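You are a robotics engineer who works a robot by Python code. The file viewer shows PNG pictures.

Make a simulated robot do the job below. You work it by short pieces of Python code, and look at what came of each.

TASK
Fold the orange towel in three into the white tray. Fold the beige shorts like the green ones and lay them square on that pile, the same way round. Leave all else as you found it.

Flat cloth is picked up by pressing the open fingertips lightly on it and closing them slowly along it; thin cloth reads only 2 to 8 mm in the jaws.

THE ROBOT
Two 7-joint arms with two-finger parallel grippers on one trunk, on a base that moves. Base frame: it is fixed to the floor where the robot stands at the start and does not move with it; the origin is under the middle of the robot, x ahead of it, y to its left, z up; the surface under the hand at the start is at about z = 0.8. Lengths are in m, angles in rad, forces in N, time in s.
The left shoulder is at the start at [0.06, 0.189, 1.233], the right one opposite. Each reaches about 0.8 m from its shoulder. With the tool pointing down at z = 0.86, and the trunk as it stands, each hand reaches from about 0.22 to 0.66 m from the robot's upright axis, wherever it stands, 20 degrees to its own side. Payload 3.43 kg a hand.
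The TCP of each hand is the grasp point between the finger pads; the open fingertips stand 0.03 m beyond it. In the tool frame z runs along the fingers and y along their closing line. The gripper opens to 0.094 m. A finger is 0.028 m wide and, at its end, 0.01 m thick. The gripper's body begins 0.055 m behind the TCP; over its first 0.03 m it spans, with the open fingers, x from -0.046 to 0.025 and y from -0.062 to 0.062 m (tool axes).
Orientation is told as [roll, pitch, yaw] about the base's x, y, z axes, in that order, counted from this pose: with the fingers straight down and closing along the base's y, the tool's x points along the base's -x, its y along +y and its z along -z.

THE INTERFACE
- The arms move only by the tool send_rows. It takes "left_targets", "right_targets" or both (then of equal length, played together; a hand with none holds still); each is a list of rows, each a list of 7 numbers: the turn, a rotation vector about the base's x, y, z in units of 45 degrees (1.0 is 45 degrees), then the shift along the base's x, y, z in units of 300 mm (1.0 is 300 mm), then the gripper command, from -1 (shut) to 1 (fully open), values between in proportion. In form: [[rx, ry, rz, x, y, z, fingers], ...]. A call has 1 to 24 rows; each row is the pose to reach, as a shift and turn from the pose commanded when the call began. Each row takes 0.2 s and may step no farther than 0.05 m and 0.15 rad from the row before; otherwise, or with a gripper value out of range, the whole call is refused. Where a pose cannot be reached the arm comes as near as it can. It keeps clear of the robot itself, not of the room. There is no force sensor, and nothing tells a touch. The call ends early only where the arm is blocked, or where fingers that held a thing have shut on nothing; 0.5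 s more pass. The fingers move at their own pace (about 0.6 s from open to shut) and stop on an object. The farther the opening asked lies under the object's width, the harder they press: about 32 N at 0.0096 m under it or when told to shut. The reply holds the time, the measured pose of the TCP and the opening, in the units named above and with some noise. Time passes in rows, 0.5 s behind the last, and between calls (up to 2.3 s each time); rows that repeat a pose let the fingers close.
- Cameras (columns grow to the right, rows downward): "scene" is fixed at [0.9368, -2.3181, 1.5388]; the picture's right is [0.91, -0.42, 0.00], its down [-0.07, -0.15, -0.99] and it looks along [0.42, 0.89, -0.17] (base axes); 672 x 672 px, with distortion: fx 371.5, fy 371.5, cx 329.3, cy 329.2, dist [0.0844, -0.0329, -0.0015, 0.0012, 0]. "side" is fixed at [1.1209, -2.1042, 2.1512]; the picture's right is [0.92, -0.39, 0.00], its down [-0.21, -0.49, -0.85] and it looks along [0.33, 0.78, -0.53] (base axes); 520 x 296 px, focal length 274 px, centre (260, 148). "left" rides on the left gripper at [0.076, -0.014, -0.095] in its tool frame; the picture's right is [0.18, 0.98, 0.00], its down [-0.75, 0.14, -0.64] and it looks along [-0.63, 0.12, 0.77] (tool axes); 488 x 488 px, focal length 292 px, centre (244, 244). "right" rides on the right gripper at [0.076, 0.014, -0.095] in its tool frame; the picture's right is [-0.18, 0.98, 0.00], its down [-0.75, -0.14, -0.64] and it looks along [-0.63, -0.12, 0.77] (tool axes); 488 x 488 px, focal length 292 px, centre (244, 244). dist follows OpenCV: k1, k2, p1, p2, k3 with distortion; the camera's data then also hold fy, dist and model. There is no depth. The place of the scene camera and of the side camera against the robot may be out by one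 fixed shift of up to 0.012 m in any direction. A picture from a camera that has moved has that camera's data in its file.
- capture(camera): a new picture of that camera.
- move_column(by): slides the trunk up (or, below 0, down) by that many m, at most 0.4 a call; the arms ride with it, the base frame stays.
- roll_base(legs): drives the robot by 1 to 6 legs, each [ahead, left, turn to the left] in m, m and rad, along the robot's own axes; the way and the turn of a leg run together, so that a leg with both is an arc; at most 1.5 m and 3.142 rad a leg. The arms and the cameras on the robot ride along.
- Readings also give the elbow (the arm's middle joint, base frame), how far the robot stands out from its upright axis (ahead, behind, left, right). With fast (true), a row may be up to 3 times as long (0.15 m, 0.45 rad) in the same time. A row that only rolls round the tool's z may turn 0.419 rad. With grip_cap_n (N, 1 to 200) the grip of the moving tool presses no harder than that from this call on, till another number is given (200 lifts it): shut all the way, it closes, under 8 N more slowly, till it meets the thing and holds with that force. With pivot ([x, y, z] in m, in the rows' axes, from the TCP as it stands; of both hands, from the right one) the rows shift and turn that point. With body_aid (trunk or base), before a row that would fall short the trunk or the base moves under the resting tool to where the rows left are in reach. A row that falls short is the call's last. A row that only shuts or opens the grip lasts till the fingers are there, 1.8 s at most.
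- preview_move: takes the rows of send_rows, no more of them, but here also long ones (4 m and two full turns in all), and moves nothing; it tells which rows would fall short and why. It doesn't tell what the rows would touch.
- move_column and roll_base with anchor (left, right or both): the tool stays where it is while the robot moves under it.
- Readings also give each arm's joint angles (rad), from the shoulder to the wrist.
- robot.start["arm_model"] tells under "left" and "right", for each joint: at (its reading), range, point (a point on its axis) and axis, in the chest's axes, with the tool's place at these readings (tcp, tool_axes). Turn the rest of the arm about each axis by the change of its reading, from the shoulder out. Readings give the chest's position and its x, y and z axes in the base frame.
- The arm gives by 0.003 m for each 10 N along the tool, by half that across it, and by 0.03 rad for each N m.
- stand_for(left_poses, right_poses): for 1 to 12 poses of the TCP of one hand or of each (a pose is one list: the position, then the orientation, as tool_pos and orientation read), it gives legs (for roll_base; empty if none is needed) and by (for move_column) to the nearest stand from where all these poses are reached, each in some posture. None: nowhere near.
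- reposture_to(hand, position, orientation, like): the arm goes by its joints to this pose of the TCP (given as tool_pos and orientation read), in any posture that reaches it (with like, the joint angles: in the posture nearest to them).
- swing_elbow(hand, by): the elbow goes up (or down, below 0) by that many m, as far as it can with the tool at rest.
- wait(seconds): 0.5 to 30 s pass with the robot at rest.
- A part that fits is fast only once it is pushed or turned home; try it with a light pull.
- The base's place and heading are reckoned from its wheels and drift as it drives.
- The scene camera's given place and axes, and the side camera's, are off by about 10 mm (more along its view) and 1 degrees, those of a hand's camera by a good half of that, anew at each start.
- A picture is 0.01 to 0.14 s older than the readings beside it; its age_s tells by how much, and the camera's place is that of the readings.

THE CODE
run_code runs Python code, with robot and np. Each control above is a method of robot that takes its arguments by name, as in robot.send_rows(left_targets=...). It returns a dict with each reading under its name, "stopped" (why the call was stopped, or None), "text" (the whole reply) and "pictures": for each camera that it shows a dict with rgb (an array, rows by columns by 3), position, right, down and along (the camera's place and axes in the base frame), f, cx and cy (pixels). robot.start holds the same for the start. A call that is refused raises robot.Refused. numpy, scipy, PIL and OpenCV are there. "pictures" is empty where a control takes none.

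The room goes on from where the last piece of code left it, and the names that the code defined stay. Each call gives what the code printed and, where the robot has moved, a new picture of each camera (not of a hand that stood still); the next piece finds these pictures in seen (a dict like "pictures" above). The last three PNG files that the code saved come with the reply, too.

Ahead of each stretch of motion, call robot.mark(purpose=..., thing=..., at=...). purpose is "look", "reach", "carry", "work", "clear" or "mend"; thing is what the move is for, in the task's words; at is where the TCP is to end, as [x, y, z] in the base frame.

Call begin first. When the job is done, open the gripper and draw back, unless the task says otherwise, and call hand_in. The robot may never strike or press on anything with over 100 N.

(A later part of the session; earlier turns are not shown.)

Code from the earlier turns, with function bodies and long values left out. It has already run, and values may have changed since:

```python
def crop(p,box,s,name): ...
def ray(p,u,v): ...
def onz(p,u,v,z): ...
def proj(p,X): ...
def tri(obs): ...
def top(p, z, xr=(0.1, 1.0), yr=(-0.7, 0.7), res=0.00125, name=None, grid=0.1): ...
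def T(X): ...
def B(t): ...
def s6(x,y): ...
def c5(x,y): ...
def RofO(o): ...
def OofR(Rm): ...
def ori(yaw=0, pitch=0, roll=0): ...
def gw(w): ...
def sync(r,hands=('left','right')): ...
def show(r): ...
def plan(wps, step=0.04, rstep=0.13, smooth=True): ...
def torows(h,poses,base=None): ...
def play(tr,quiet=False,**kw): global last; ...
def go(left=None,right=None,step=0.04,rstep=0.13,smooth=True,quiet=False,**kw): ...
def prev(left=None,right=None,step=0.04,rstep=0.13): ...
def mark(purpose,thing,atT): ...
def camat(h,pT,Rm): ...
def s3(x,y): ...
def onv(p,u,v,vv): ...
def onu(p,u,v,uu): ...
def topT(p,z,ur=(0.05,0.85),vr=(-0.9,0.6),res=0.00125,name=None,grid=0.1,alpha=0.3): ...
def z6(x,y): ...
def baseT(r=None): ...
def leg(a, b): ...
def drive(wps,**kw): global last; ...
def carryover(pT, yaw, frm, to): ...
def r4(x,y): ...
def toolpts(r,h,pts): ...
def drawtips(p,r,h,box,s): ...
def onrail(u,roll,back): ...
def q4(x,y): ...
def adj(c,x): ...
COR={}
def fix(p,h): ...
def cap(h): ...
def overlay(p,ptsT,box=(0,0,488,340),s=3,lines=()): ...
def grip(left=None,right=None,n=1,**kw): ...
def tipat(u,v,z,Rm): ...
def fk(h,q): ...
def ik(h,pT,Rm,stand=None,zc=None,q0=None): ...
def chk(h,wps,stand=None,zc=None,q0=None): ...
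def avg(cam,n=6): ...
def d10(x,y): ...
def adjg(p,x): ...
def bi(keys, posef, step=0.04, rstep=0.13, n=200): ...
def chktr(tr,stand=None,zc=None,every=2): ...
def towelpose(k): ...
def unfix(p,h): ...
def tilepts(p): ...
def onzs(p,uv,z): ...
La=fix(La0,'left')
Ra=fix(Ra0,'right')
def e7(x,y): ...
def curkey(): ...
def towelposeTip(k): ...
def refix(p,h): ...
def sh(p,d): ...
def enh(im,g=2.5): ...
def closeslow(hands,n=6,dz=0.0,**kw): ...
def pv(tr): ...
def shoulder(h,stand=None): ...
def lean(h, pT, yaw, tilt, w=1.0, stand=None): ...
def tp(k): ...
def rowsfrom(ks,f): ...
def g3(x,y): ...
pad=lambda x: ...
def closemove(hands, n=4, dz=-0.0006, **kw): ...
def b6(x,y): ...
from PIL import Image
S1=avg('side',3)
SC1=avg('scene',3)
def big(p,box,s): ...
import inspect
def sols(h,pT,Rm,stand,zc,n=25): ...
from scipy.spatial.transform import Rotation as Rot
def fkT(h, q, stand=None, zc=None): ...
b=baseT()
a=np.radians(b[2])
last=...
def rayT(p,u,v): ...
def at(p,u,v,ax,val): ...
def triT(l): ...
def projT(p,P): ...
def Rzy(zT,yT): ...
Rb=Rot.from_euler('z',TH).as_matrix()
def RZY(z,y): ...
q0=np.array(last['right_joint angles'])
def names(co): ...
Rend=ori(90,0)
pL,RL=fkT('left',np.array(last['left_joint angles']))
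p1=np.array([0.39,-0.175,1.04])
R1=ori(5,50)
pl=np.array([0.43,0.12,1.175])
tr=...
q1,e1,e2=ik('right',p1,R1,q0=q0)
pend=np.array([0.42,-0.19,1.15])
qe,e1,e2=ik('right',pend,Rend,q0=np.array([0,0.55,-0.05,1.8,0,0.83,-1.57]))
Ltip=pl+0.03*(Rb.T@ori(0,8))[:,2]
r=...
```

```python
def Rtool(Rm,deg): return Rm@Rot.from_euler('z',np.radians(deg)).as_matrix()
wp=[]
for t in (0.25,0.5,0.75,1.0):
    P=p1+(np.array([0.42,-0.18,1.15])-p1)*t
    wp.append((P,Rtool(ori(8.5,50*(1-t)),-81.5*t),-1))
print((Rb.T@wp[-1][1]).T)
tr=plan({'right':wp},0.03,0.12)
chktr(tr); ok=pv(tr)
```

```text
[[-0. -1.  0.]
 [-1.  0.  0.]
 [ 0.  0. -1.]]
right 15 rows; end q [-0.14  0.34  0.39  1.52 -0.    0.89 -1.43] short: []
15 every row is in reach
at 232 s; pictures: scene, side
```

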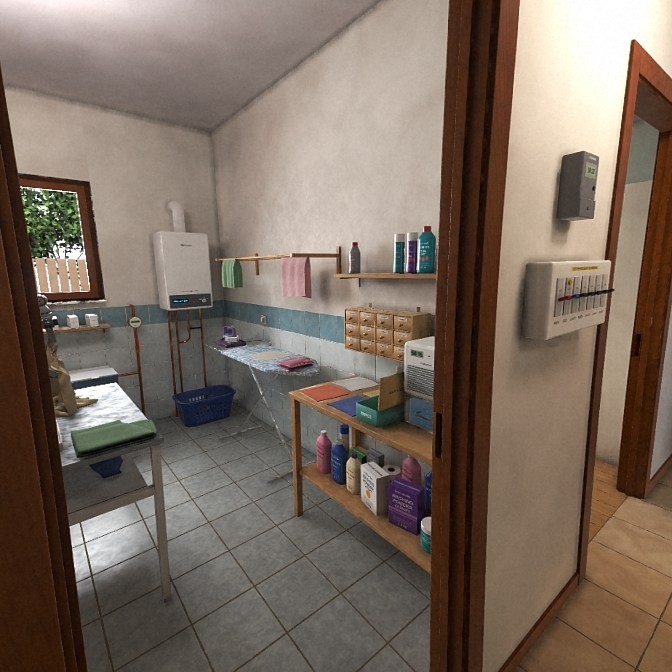

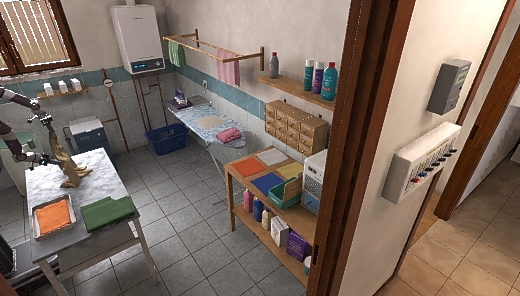

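```python
play(tr)
if last['right_gripper_width']>0.002 and last['left_gripper_width']>0.002:
    r=robot.move_column(by=0.16); last=r; sync(r); show(r)
S1=avg('side',2); SC1=avg('scene',2)
a=big(S1,(20,70,150,220),6); b=big(SC1,(10,260,140,440),6).crop((0,100,780,1000))
Image.fromarray(np.hstack([np.array(a),np.array(b)])).save('b.png')
```

```text
t 236.4 stopped None
left T [0.43  0.119 1.175] cmd [0.43  0.12  1.175] o [ 0.  -8.1 -0.1] w 0.0035 q [-0.059, 0.546, -0.246, 1.984, -0.012, 0.714, 0.063]
right T [ 0.42  -0.18   1.151] cmd [ 0.42 -0.18  1.15] o [ 0.  -0.1 90. ] w 0.0032 q [-0.133, 0.637, -0.241, 1.916, 0.002, 0.827, -1.436]
t 239.2 stopped None
left T [0.431 0.119 1.334] cmd [0.431 0.119 1.334] o [ 0.  -8.  -0.1] w 0.0035 q [-0.059, 0.581, -0.311, 2.018, -0.012, 0.712, 0.063]
right T [ 0.42  -0.18   1.309] cmd [ 0.42  -0.18   1.309] o [-0.1 -0.1 89.9] w 0.0032 q [-0.133, 0.628, -0.222, 1.913, 0.002, 0.817, -1.435]
at 241 s; pictures: scene, right, left, side, b.png
```

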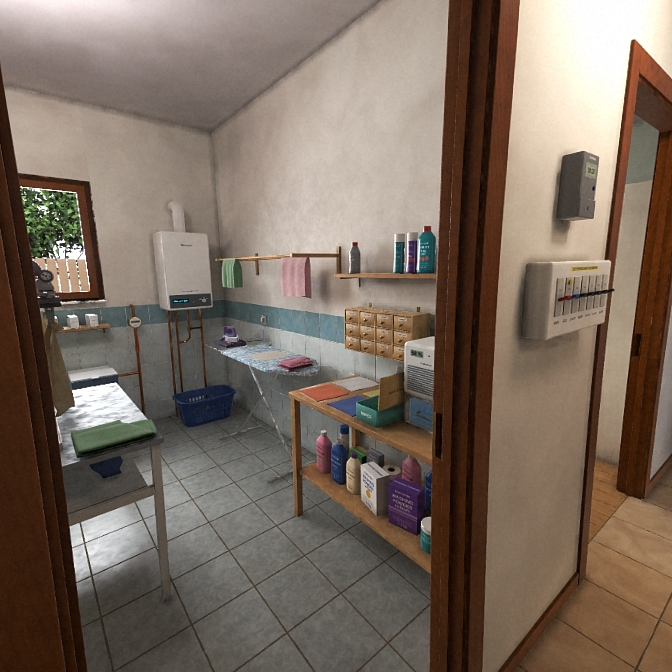

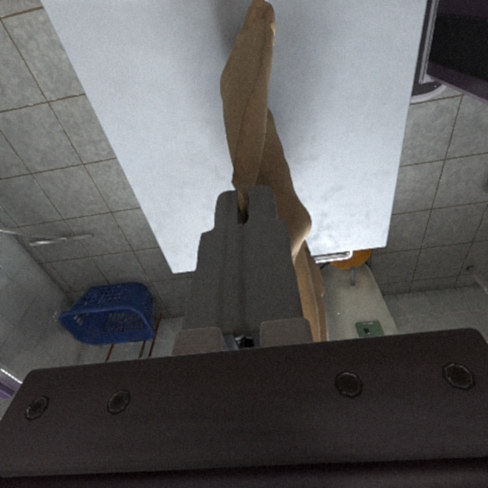

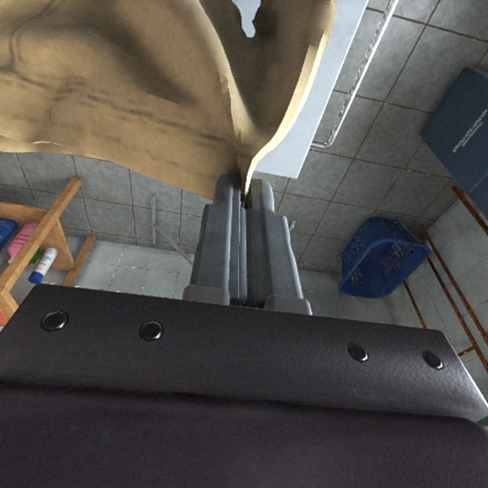

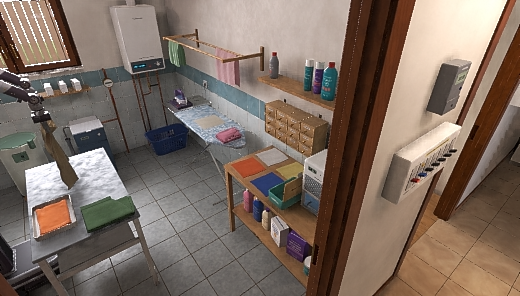

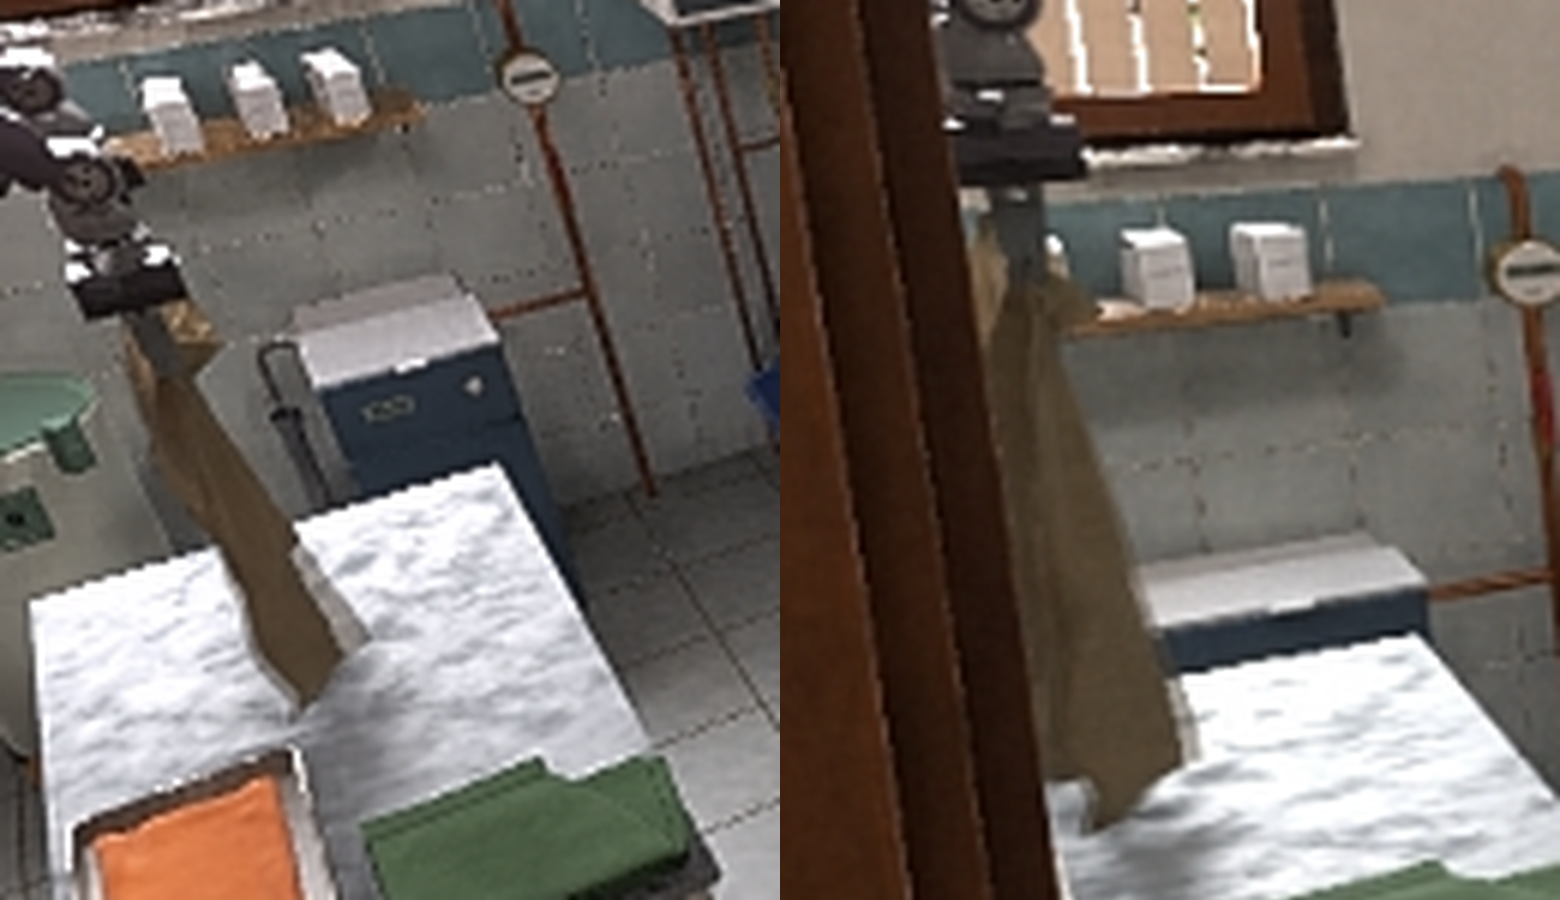

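```python
A1=cap('left'); B1_=cap('right')
im=np.hstack([np.array(big(A1,(0,0,400,260),2.4))[::-1,::-1],np.array(big(B1_,(140,0,400,260),2.4))[::-1,::-1]])
Image.fromarray(im).save('a.png')
print(T(A1['position']))
for px in [(330,20),(250,30),(200,10),(45,10),(0,150),(100,160),(210,195)]:
    o,d=rayT(A1,*px); print(px,[ (o+d*k).round(3).tolist() for k in (0.15,0.3,0.55)])
```

```text
[0.342 0.104 1.418]
(330, 20) [[0.361, 0.14, 1.274], [0.38, 0.177, 1.129], [0.412, 0.237, 0.889]]
(250, 30) [[0.371, 0.11, 1.271], [0.4, 0.116, 1.124], [0.449, 0.126, 0.879]]
(200, 10) [[0.369, 0.089, 1.271], [0.395, 0.074, 1.124], [0.44, 0.049, 0.88]]
(45, 10) [[0.377, 0.037, 1.288], [0.411, -0.03, 1.159], [0.468, -0.142, 0.943]]
(0, 150) [[0.418, 0.022, 1.318], [0.494, -0.059, 1.217], [0.62, -0.196, 1.05]]
(100, 160) [[0.425, 0.053, 1.304], [0.507, 0.002, 1.189], [0.645, -0.083, 0.998]]
(210, 195) [[0.436, 0.104, 1.301], [0.53, 0.103, 1.184], [0.686, 0.102, 0.989]]
at 245 s; pictures: a.png
```

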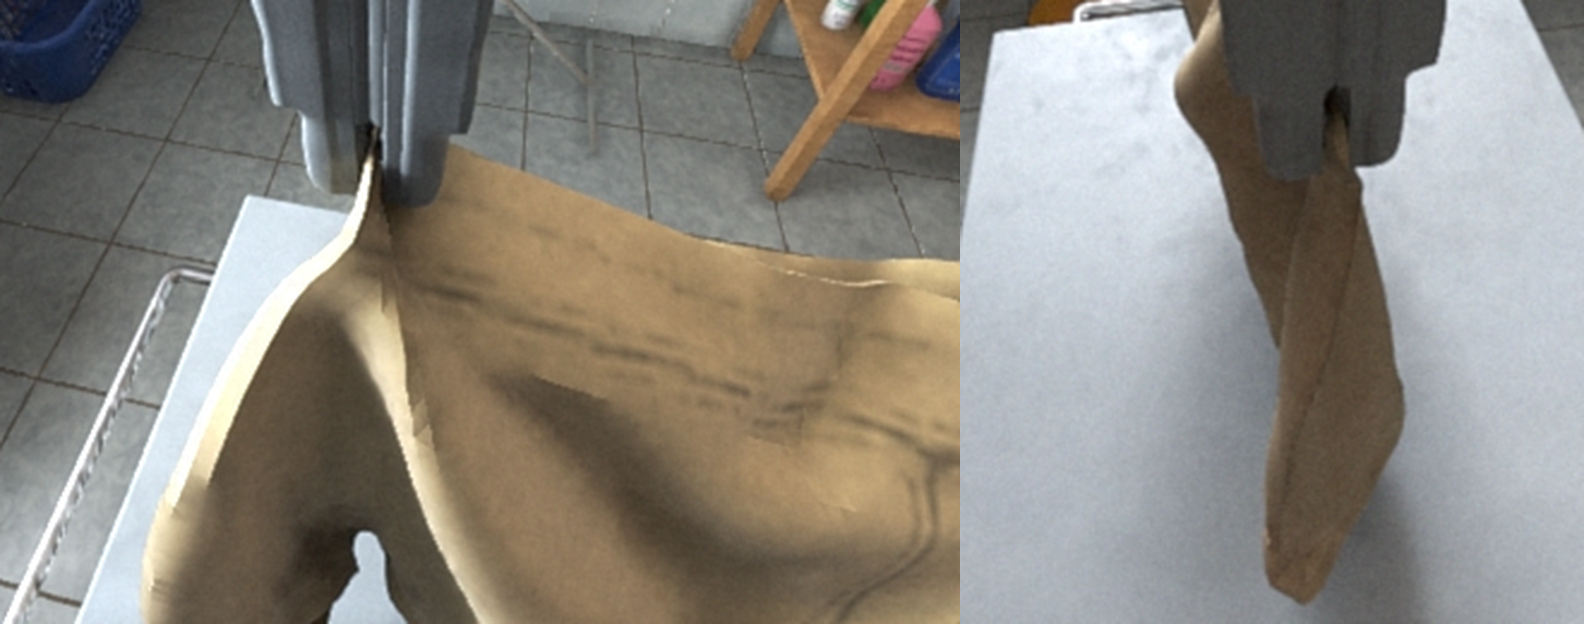

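```python
print(last['stands out'], last['robot x, y, heading'])
for P in [(-0.3,-0.05,0),(-0.55,-0.05,0),(-0.55,0.2,0),(-0.55,-0.3,0)]:
    print(P,projT(S1,P))
pics={n_:v_ for n_,v_ in globals().items() if isinstance(v_,dict) and 'rgb' in v_ and 'along' in v_}
for n_,p_ in pics.items():
    out=[]
    for P in [(-0.55,-0.05,0.0),(-0.55,0.15,0.0),(-0.55,-0.3,0.0)]:
        dz=(B(np.array(P))-np.array(p_['position']))@np.array(p_['along'])
        px=projT(p_,P); H,W=p_['rgb'].shape[:2]
        if dz>0 and 0<px[0]<W and 0<px[1]<(H if W!=488 else 330): out.append(np.round(px).tolist())
    if out: print(n_,out)
print(list(pics))
Image.fromarray(np.array(big(B1_,(244,0,488,340),3.5))[::-1,::-1]).save('a.png')
```

```text
[0.52, 0.25, 0.26, 0.26] [-0.0365, -0.062, 0.252]
(-0.3, -0.05, 0) [  8.006 287.62 ]
(-0.55, -0.05, 0) [-33.201 306.478]
(-0.55, 0.2, 0) [-29.518 281.949]
(-0.55, -0.3, 0) [-37.528 335.291]
Lc [[457.0, 200.0], [426.0, 241.0]]
La [[399.0, 151.0], [379.0, 188.0], [430.0, 94.0]]
Ra [[454.0, 123.0], [443.0, 165.0], [470.0, 57.0]]
La0 [[406.0, 148.0], [385.0, 186.0], [437.0, 90.0]]
Ra0 [[448.0, 123.0], [438.0, 165.0], [463.0, 58.0]]
Lb [[421.0, 176.0], [396.0, 214.0], [460.0, 114.0]]
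Rv [[478.0, 189.0]]
Lv [[427.0, 174.0], [402.0, 213.0], [467.0, 113.0]]
['sd', 'sc', 'L', 'R', 'L1', 'sd1', 'L2', 'L3', 'R3', 'L4', 'R4', 'R3c', 'L1c', 'L5', 'R5', 'L6', 'R6', 'L7', 'R7', 'R8', 'L8', 'R9', 'L9', 'SD', 'SDc', 'Lc', 'SD2', 'La', 'Ra', 'SD3', 'La0', 'Ra0', 'Lb', 'SD4', 'L1n', 'R3n', 'R4n', 'Rv', 'Lv', 'G1', 'B1', 'SC', 'B2', 'B3', 'Rs', 'Ls', 'B4', 'B5', 'SD5', 'B6', 'B7', 'B8', 'B9', 'B8b', 'B10', 'C1', 'C1l', 'S1', 'SC1', 'B11', 'B12', 'B13', 'B14', 'A1', 'B1_']
at 245 s; pictures: a.png
```

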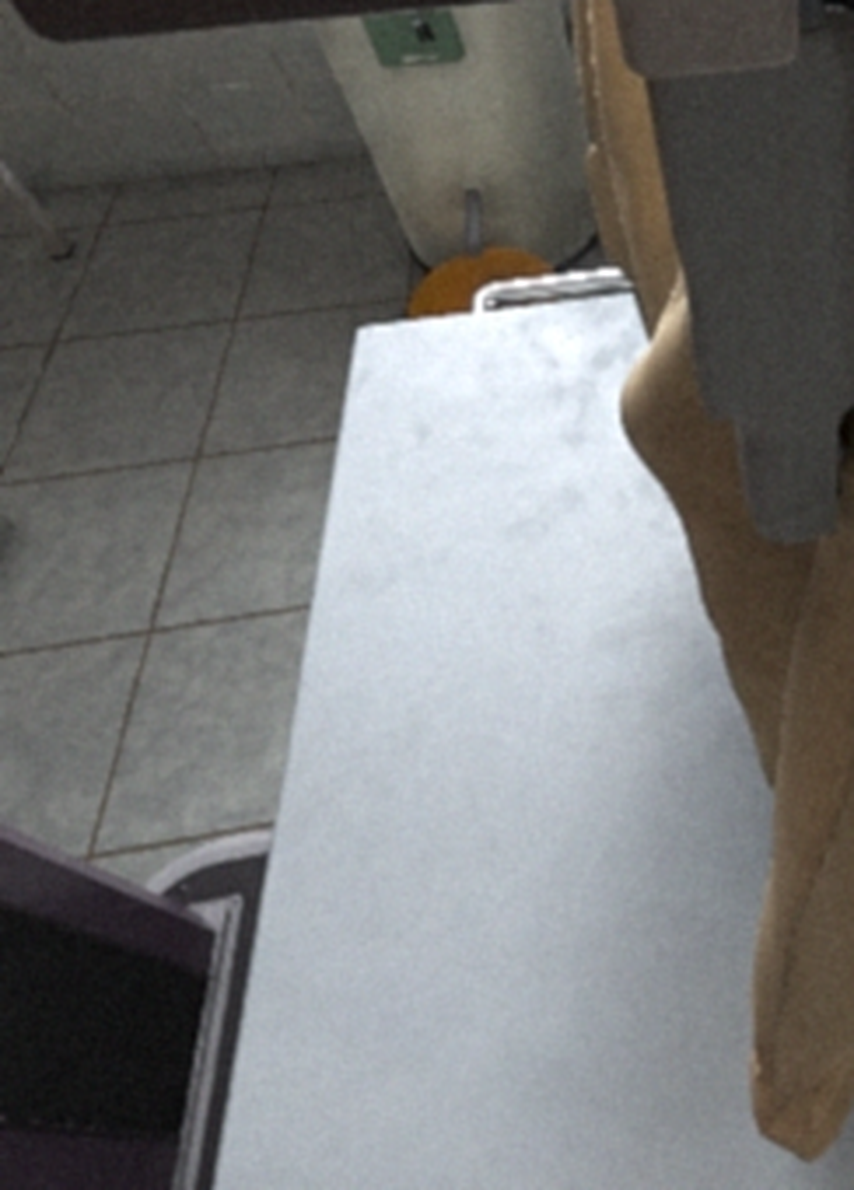

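```python
from PIL import ImageDraw
def draw(p,polys,s=1.6,box=None,col=(255,0,0)):
    H,W=p['rgb'].shape[:2]
    if box is None: box=(0,0,W,H)
    im=big(p,box,s); dr=ImageDraw.Draw(im)
    for k_,poly in enumerate(polys):
        pts=[]
        for P in poly:
            px=projT(p,P); pts.append(((px[0]+0.5-box[0])*s,(px[1]+0.5-box[1])*s))
        c_=col if not isinstance(col,list) else col[k_]
        if len(pts)==1: dr.ellipse([pts[0][0]-3,pts[0][1]-3,pts[0][0]+3,pts[0][1]+3],outline=c_)
        else: dr.line(pts,fill=c_,width=1)
    return im
fp=[(-0.58,-0.3,0),(-0.58,0.2,0),(-0.1,0.2,0),(-0.1,-0.3,0),(-0.58,-0.3,0)]
Image.fromarray(np.hstack([np.array(draw(La,[fp])),np.array(draw(Ra,[fp]))])[::-1,::-1]).save('a.png')
```

```text
at 245 s; pictures: a.png
```

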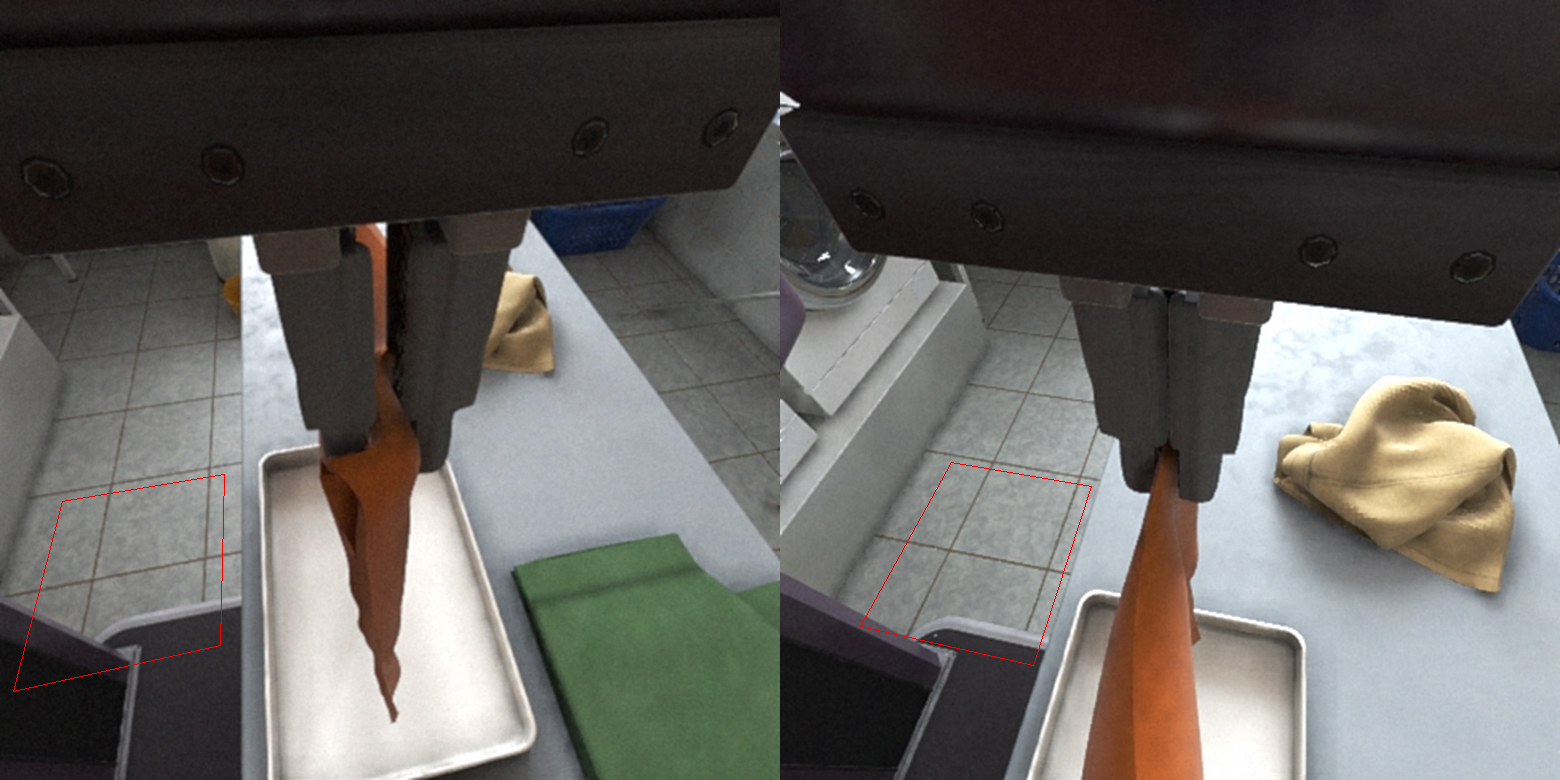

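```python
print(at(B1_,174,273,2,0.802),at(B1_,386,247,2,0.802),at(B1_,427,5,2,0.802),at(B1_,42,0,2,0.802), at(A1,299,178,2,0.802))
tr=plan({'left':[([0.32,0.18,1.30],ori(0,0),-1)],'right':[([0.315,-0.143,1.285],ori(90,0),-1)]},0.02,0.1)
chktr(tr); ok=pv(tr)
```

```text
[0.729 0.308 0.802] [0.138 0.314 0.802] [ 0.135 -0.193  0.802] [ 0.724 -0.312  0.802] [0.737 0.312 0.802]
left 7 rows; end q [ 0.13  0.44 -0.23  2.33  0.    0.61 -0.14] short: []
right 7 rows; end q [-0.3   0.44 -0.13  2.27 -0.    0.57 -1.26] short: []
7 every row is in reach
at 248 s; pictures: scene, side
```

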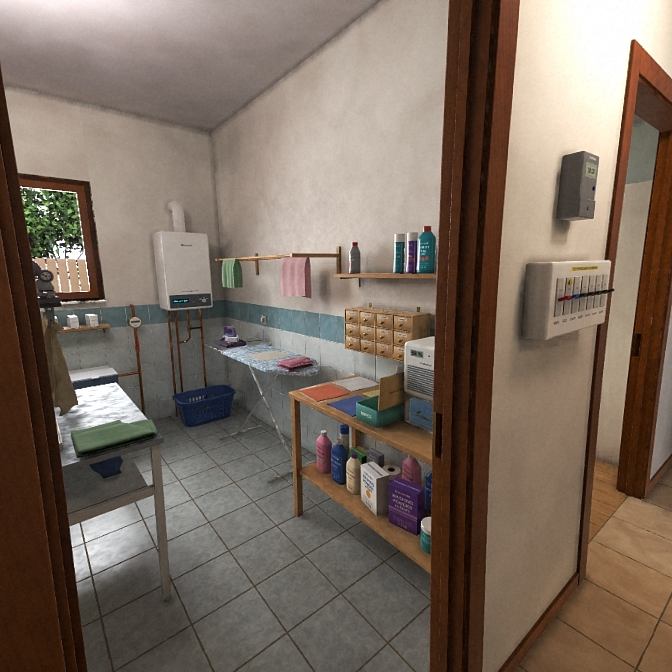

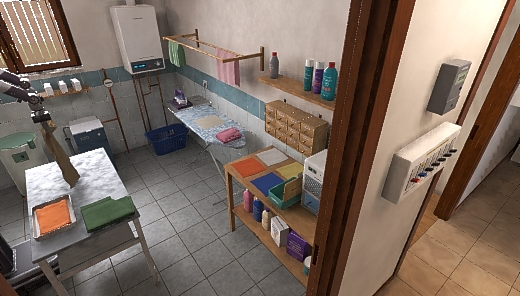

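```python
mark('carry','beige shorts, to be drawn flat over the table edge',[0.06,0.02,1.10])
tr=plan({'left':[([0.315,0.18,1.322],ori(0,0),-1)],'right':[([0.32,-0.143,1.318],ori(90,0),-1)]},0.02,0.1)
play(tr)
b=baseT()
drive([(-0.305,-0.05,0)])
r=robot.move_column(by=-0.22); last=r; sync(r); show(r)
A2=cap('left'); B2_=cap('right')
Image.fromarray(np.hstack([A2['rgb'][::-1,::-1],B2_['rgb'][::-1,::-1]])).resize((1600,800),Image.LANCZOS).save('a.png')
```

```text
t 251.4 stopped None
left T [0.313 0.179 1.323] cmd [0.315 0.18  1.322] o [-0.2  0.2  0. ] w 0.0035 q [0.122, 0.349, -0.23, 2.34, 0.003, 0.686, -0.127]
right T [ 0.318 -0.143  1.32 ] cmd [ 0.32  -0.143  1.318] o [-0.2 -0.1 89.9] w 0.0032 q [-0.291, 0.354, -0.157, 2.251, 0.002, 0.689, -1.278]
base [-0.304 -0.05   0.654] None
t 254.3 stopped None
left T [0.054 0.181 1.323] cmd [0.054 0.181 1.323] o [-0.2  0.1  0.3] w 0.0035 q [0.12, 0.349, -0.232, 2.339, 0.003, 0.688, -0.127]
right T [ 0.062 -0.14   1.319] cmd [ 0.062 -0.14   1.319] o [ 0.1  0.  90.2] w 0.0032 q [-0.29, 0.361, -0.159, 2.244, 0.002, 0.695, -1.278]
t 257.8 stopped None
left T [0.055 0.181 1.104] cmd [0.055 0.181 1.104] o [-0.2  0.2  0.3] w 0.0035 q [0.12, 0.346, -0.23, 2.337, 0.003, 0.691, -0.127]
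right T [ 0.063 -0.14   1.099] cmd [ 0.063 -0.14   1.099] o [ 0.1  0.  90.2] w 0.0032 q [-0.291, 0.372, -0.182, 2.257, 0.002, 0.696, -1.276]
at 259 s; pictures: scene, right, left, side, a.png
```

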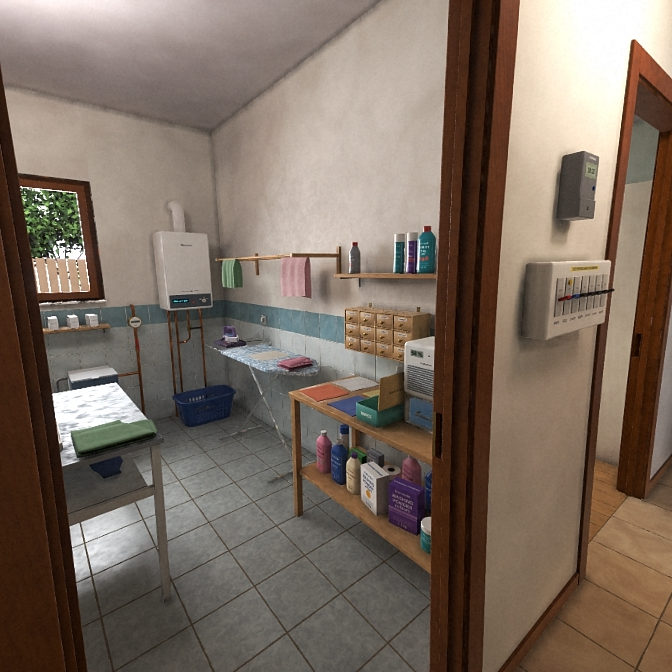

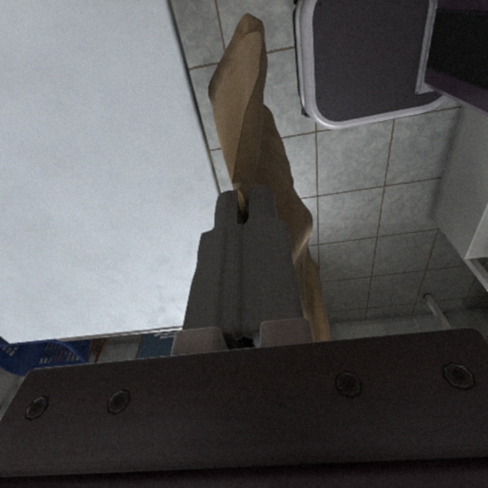

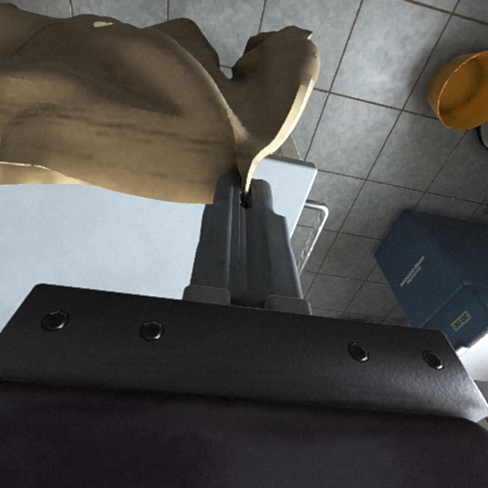

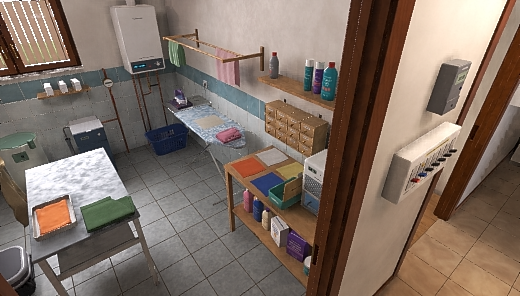

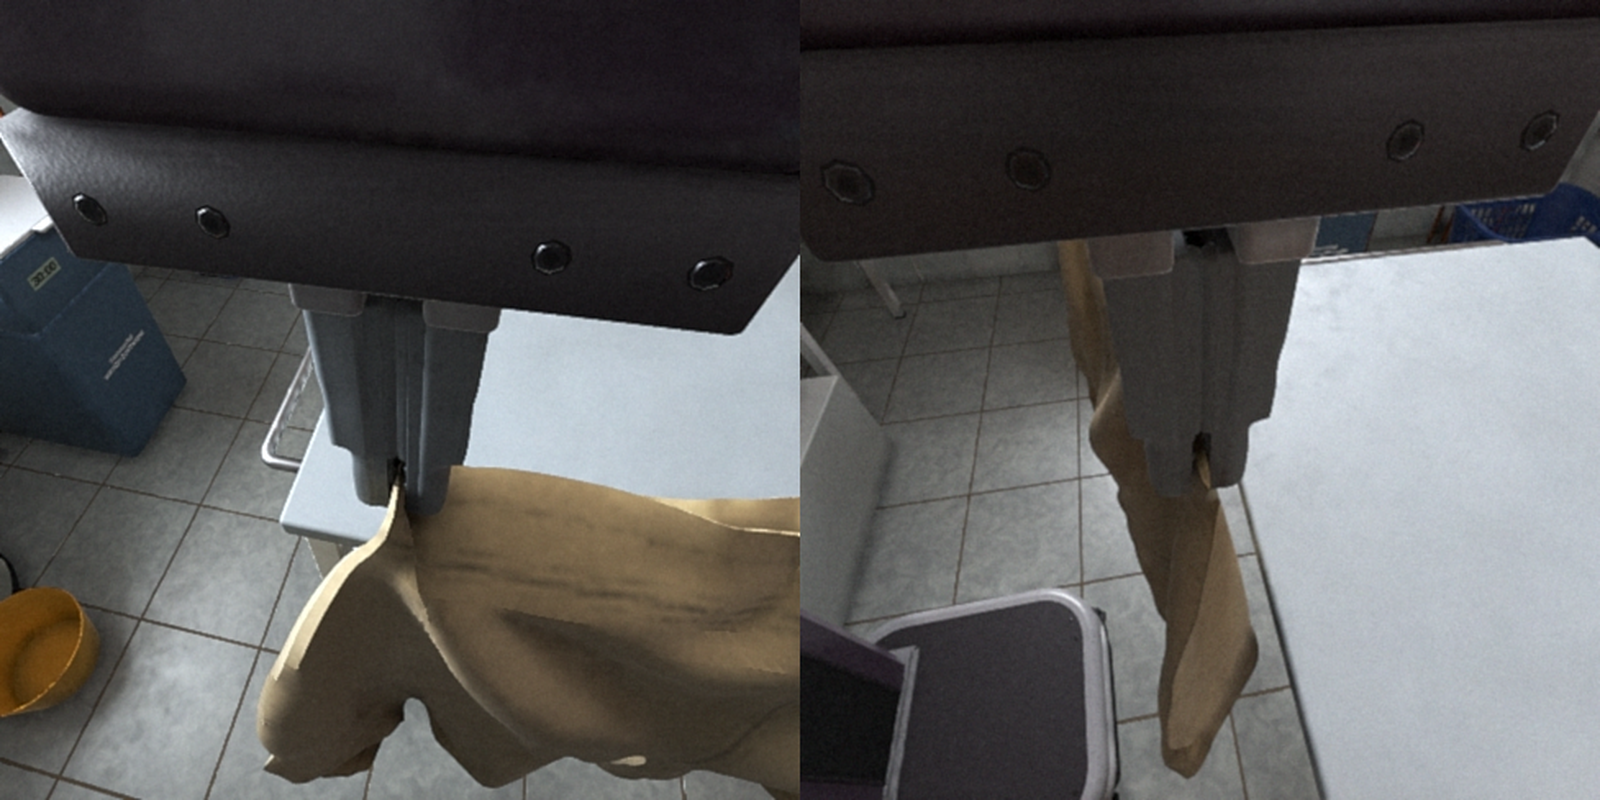

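```python
mark('work','beige shorts, draw flat over the table edge',[0.27,0.02,0.865])
keys=[(0.075,0.95),(0.12,0.885),(0.19,0.868),(0.27,0.865)]
tr=plan({'left':[([u_-0.003,0.184,z_],ori(0,0),-1) for u_,z_ in keys],'right':[([u_+0.003,-0.144,z_],ori(90,0),-1) for u_,z_ in keys]},0.028,0.1)
chktr(tr)
if pv(tr):
    play(tr)
    A3=cap('left'); B3_=cap('right')
    Image.fromarray(np.hstack([A3['rgb'][::-1,::-1],B3_['rgb'][::-1,::-1]])).resize((1600,800),Image.LANCZOS).save('a.png')
    S1=cap('side') if False else avg('side',2)
    big(S1,(0,120,150,260),7).save('b.png')
```

```text
left 14 rows; end q [ 0.08  1.39 -0.23  1.28  0.    0.7  -0.09] short: []
right 14 rows; end q [-0.17  1.4  -0.2   1.2  -0.    0.74 -1.39] short: []
14 every row is in reach
t 264.1 stopped None
left T [0.267 0.183 0.865] cmd [0.267 0.184 0.865] o [0.1 0.2 0. ] w 0.0035 q [0.072, 1.347, -0.173, 1.272, -0.003, 0.695, -0.077]
right T [ 0.273 -0.144  0.865] cmd [ 0.273 -0.144  0.865] o [-0.4 -0.1 89.8] w 0.0032 q [-0.166, 1.358, -0.15, 1.206, 0.0, 0.719, -1.395]
at 267 s; pictures: scene, right, left, side, a.png, b.png
```

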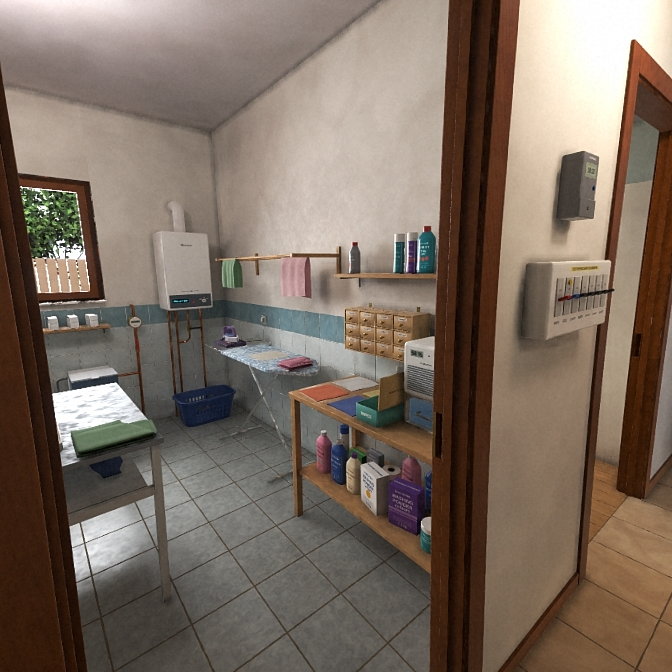

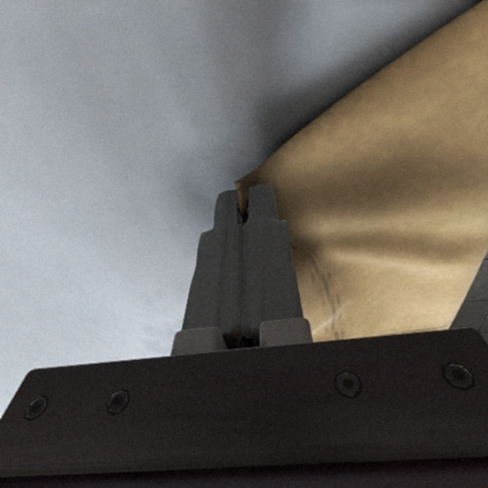

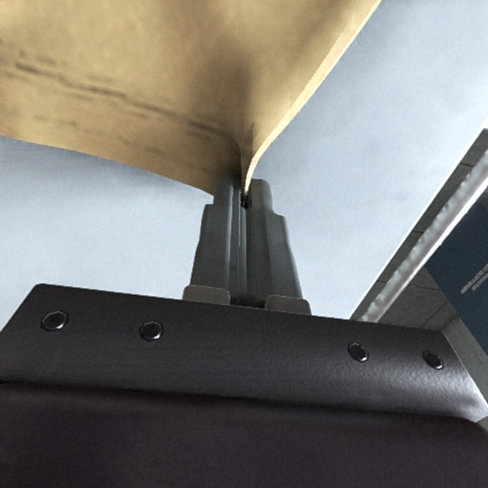

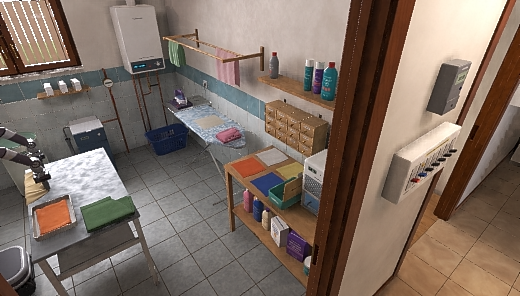

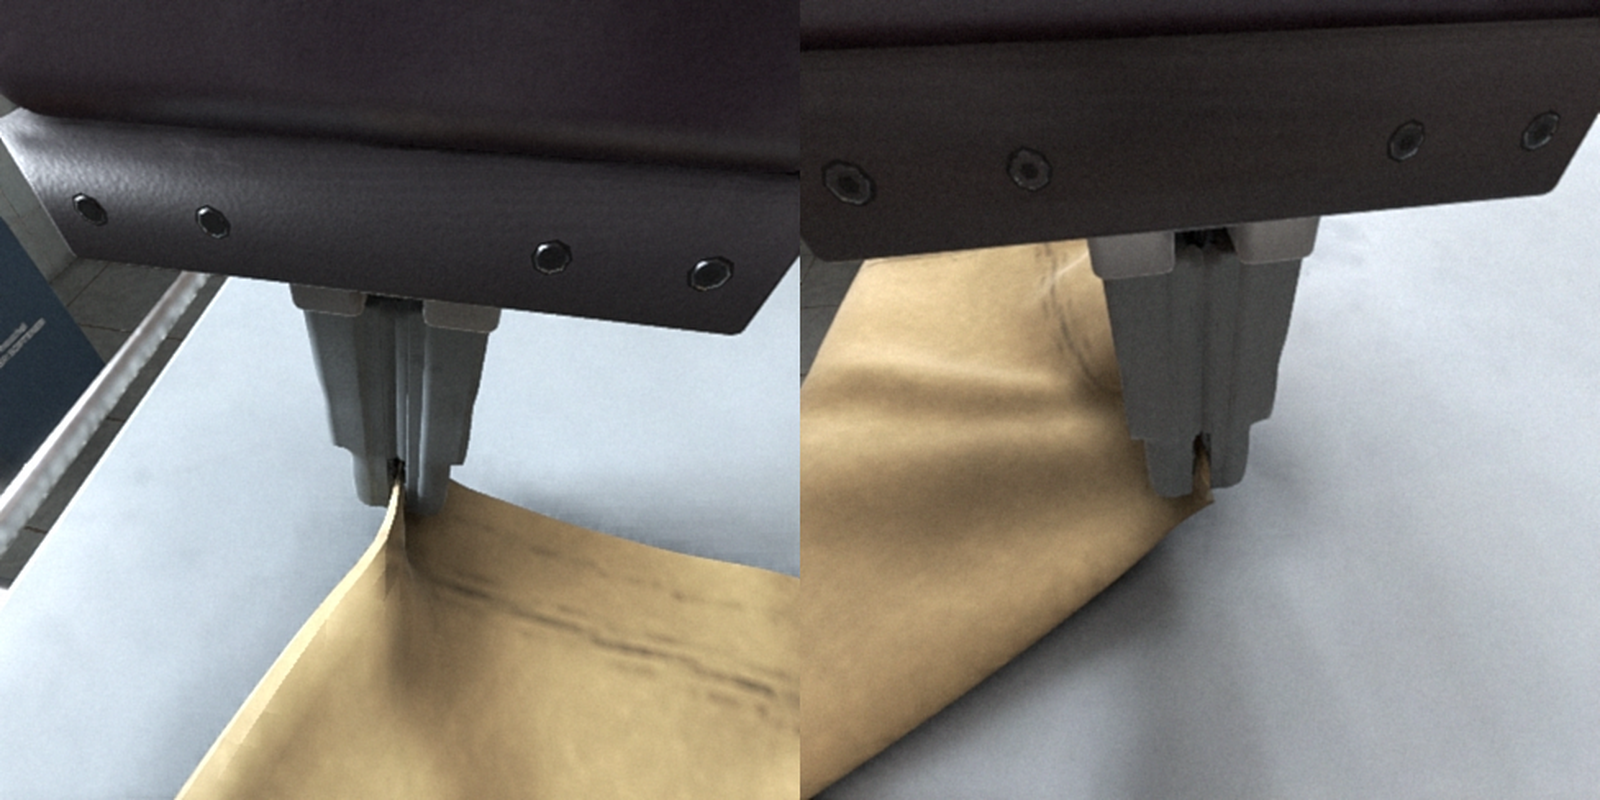

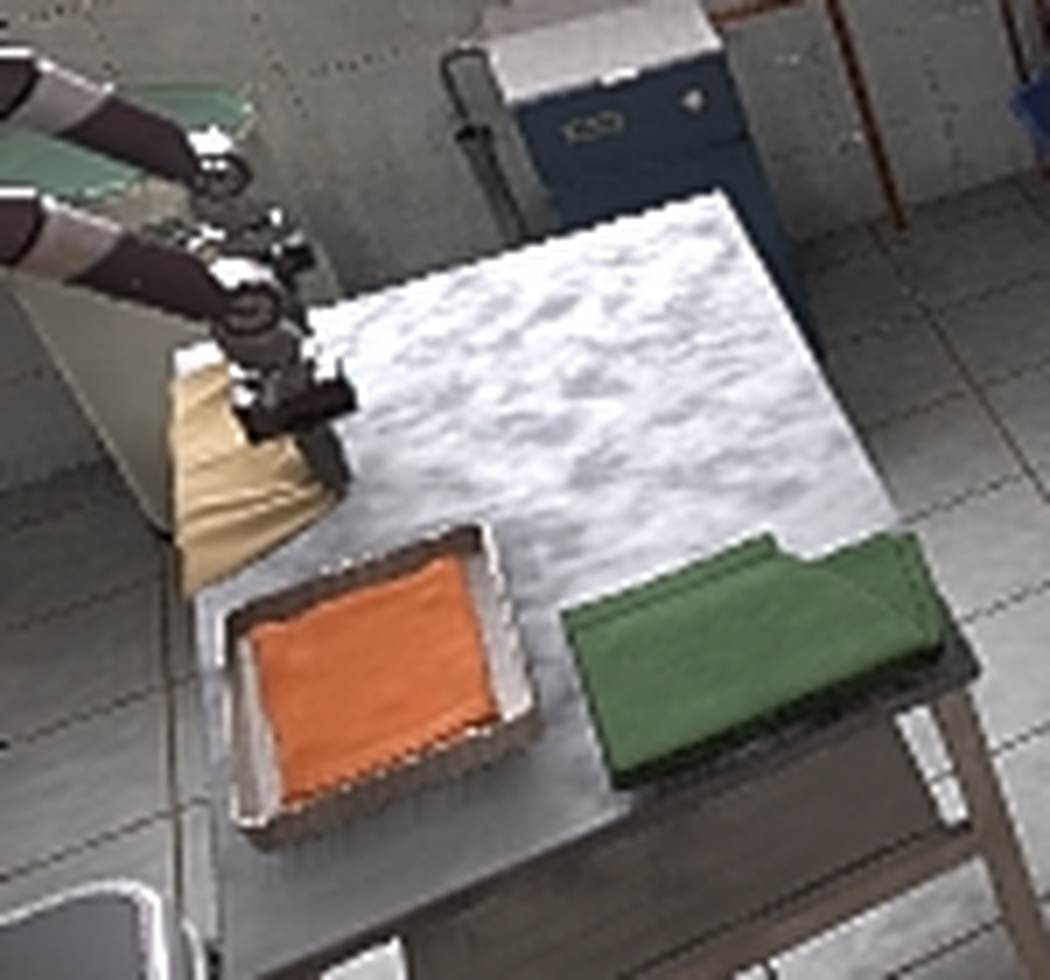

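```python
print(at(B3_,485,2,2,0.808), at(A3,380,2,2,0.808))
mark('work','beige shorts, draw flat onto the table',[0.61,0.02,0.865])
drive([(0.035,-0.05,0)])
A4=cap('left'); B4_=cap('right')
S1=avg('side',3)
big(S1,(0,120,150,260),7).save('b.png')
```

```text
[ 0.174 -0.202  0.808] [0.18  0.224 0.808]
base [ 0.03  -0.049 -0.148] None
t 270.8 stopped None
left T [0.607 0.178 0.864] cmd [0.607 0.178 0.864] o [ 0.1  0.1 -0.6] w 0.0035 q [0.072, 1.347, -0.171, 1.274, -0.003, 0.689, -0.079]
right T [ 0.611 -0.15   0.864] cmd [ 0.611 -0.15   0.864] o [-0.2 -0.1 89.2] w 0.0032 q [-0.166, 1.361, -0.152, 1.199, 0.002, 0.724, -1.395]
at 271 s; pictures: scene, right, left, side, b.png
```

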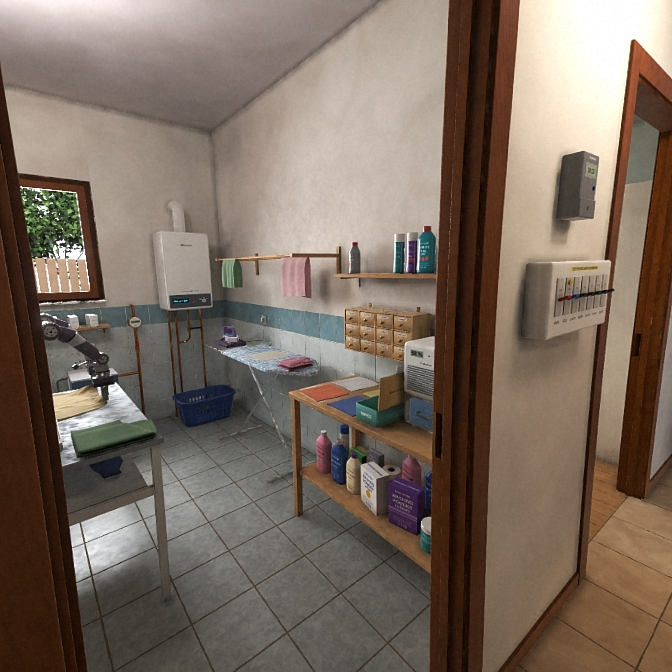

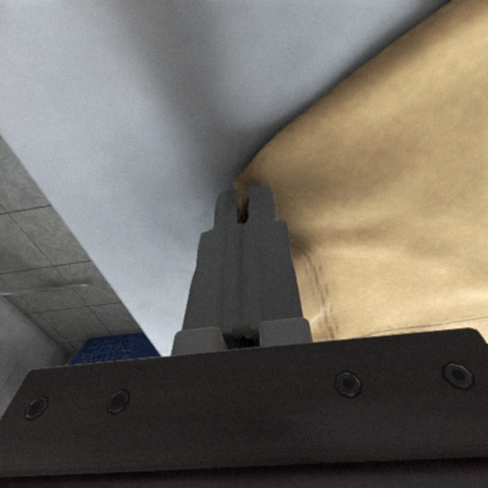

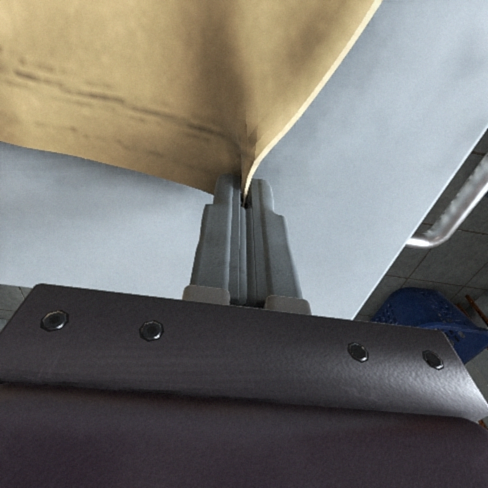

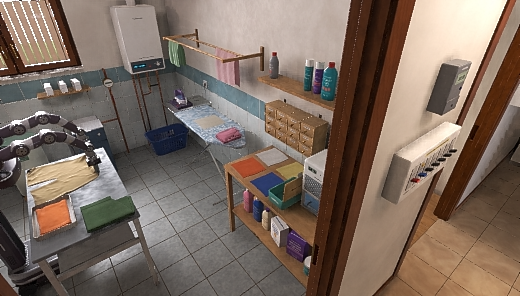

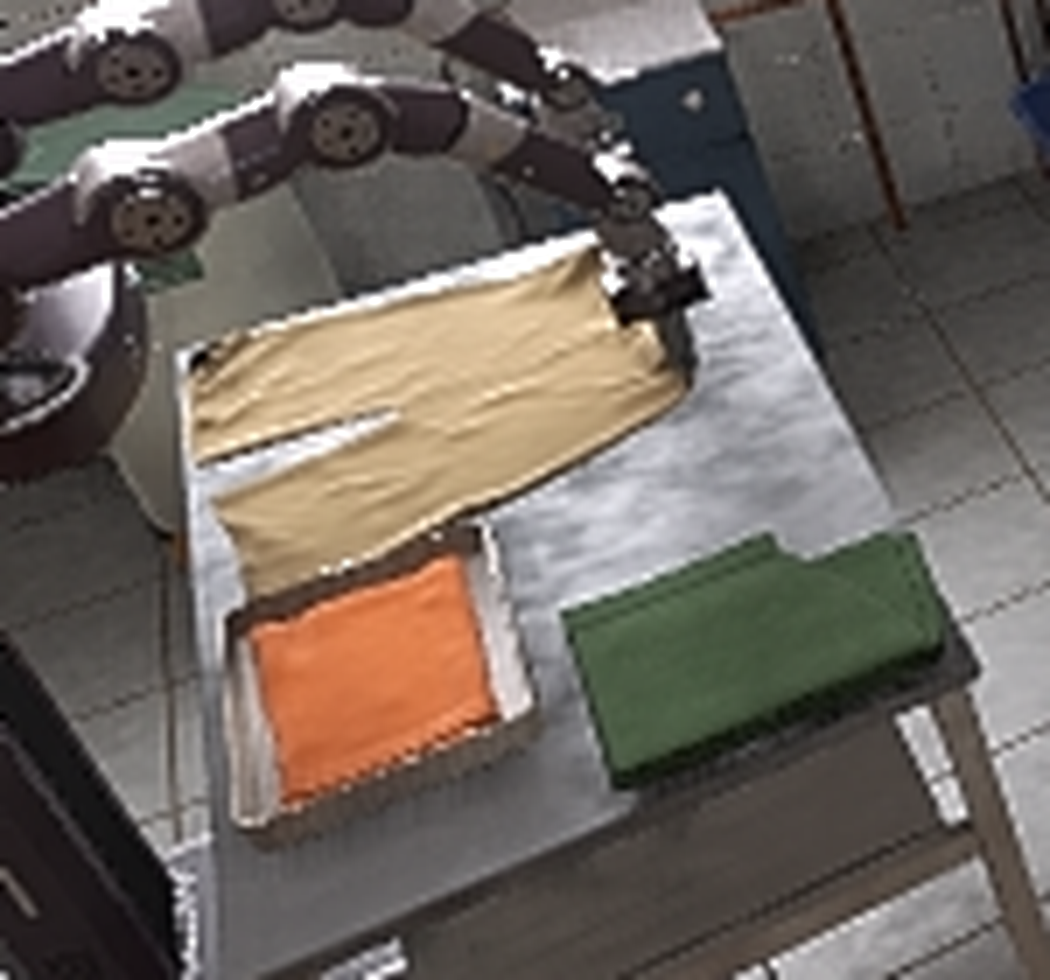

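```python
S2=adjg(avg('side',6),COR['side'])
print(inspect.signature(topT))
im=topT(S2,0.805,(0.08,0.78),(-0.40,0.40),0.0007,0.05)
(im if isinstance(im,Image.Image) else Image.fromarray(im)).save('a.png')
big(S2,(20,155,70,195),22).save('b.png')
```

```text
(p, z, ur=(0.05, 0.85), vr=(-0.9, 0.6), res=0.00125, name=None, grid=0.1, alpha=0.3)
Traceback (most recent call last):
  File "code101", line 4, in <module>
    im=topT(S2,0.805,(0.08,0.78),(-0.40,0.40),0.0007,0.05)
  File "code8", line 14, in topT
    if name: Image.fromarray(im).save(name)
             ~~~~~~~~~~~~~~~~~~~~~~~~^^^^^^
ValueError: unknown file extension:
at 271 s; pictures: none, as the robot has not moved
```

```python
im=topT(S2,0.805,(0.05,0.80),(-0.40,0.40),0.0007,name='a.png',grid=0.05)
big(S2,(20,155,70,195),22).save('b.png')
```

```text
at 271 s; pictures: a.png, b.png
```

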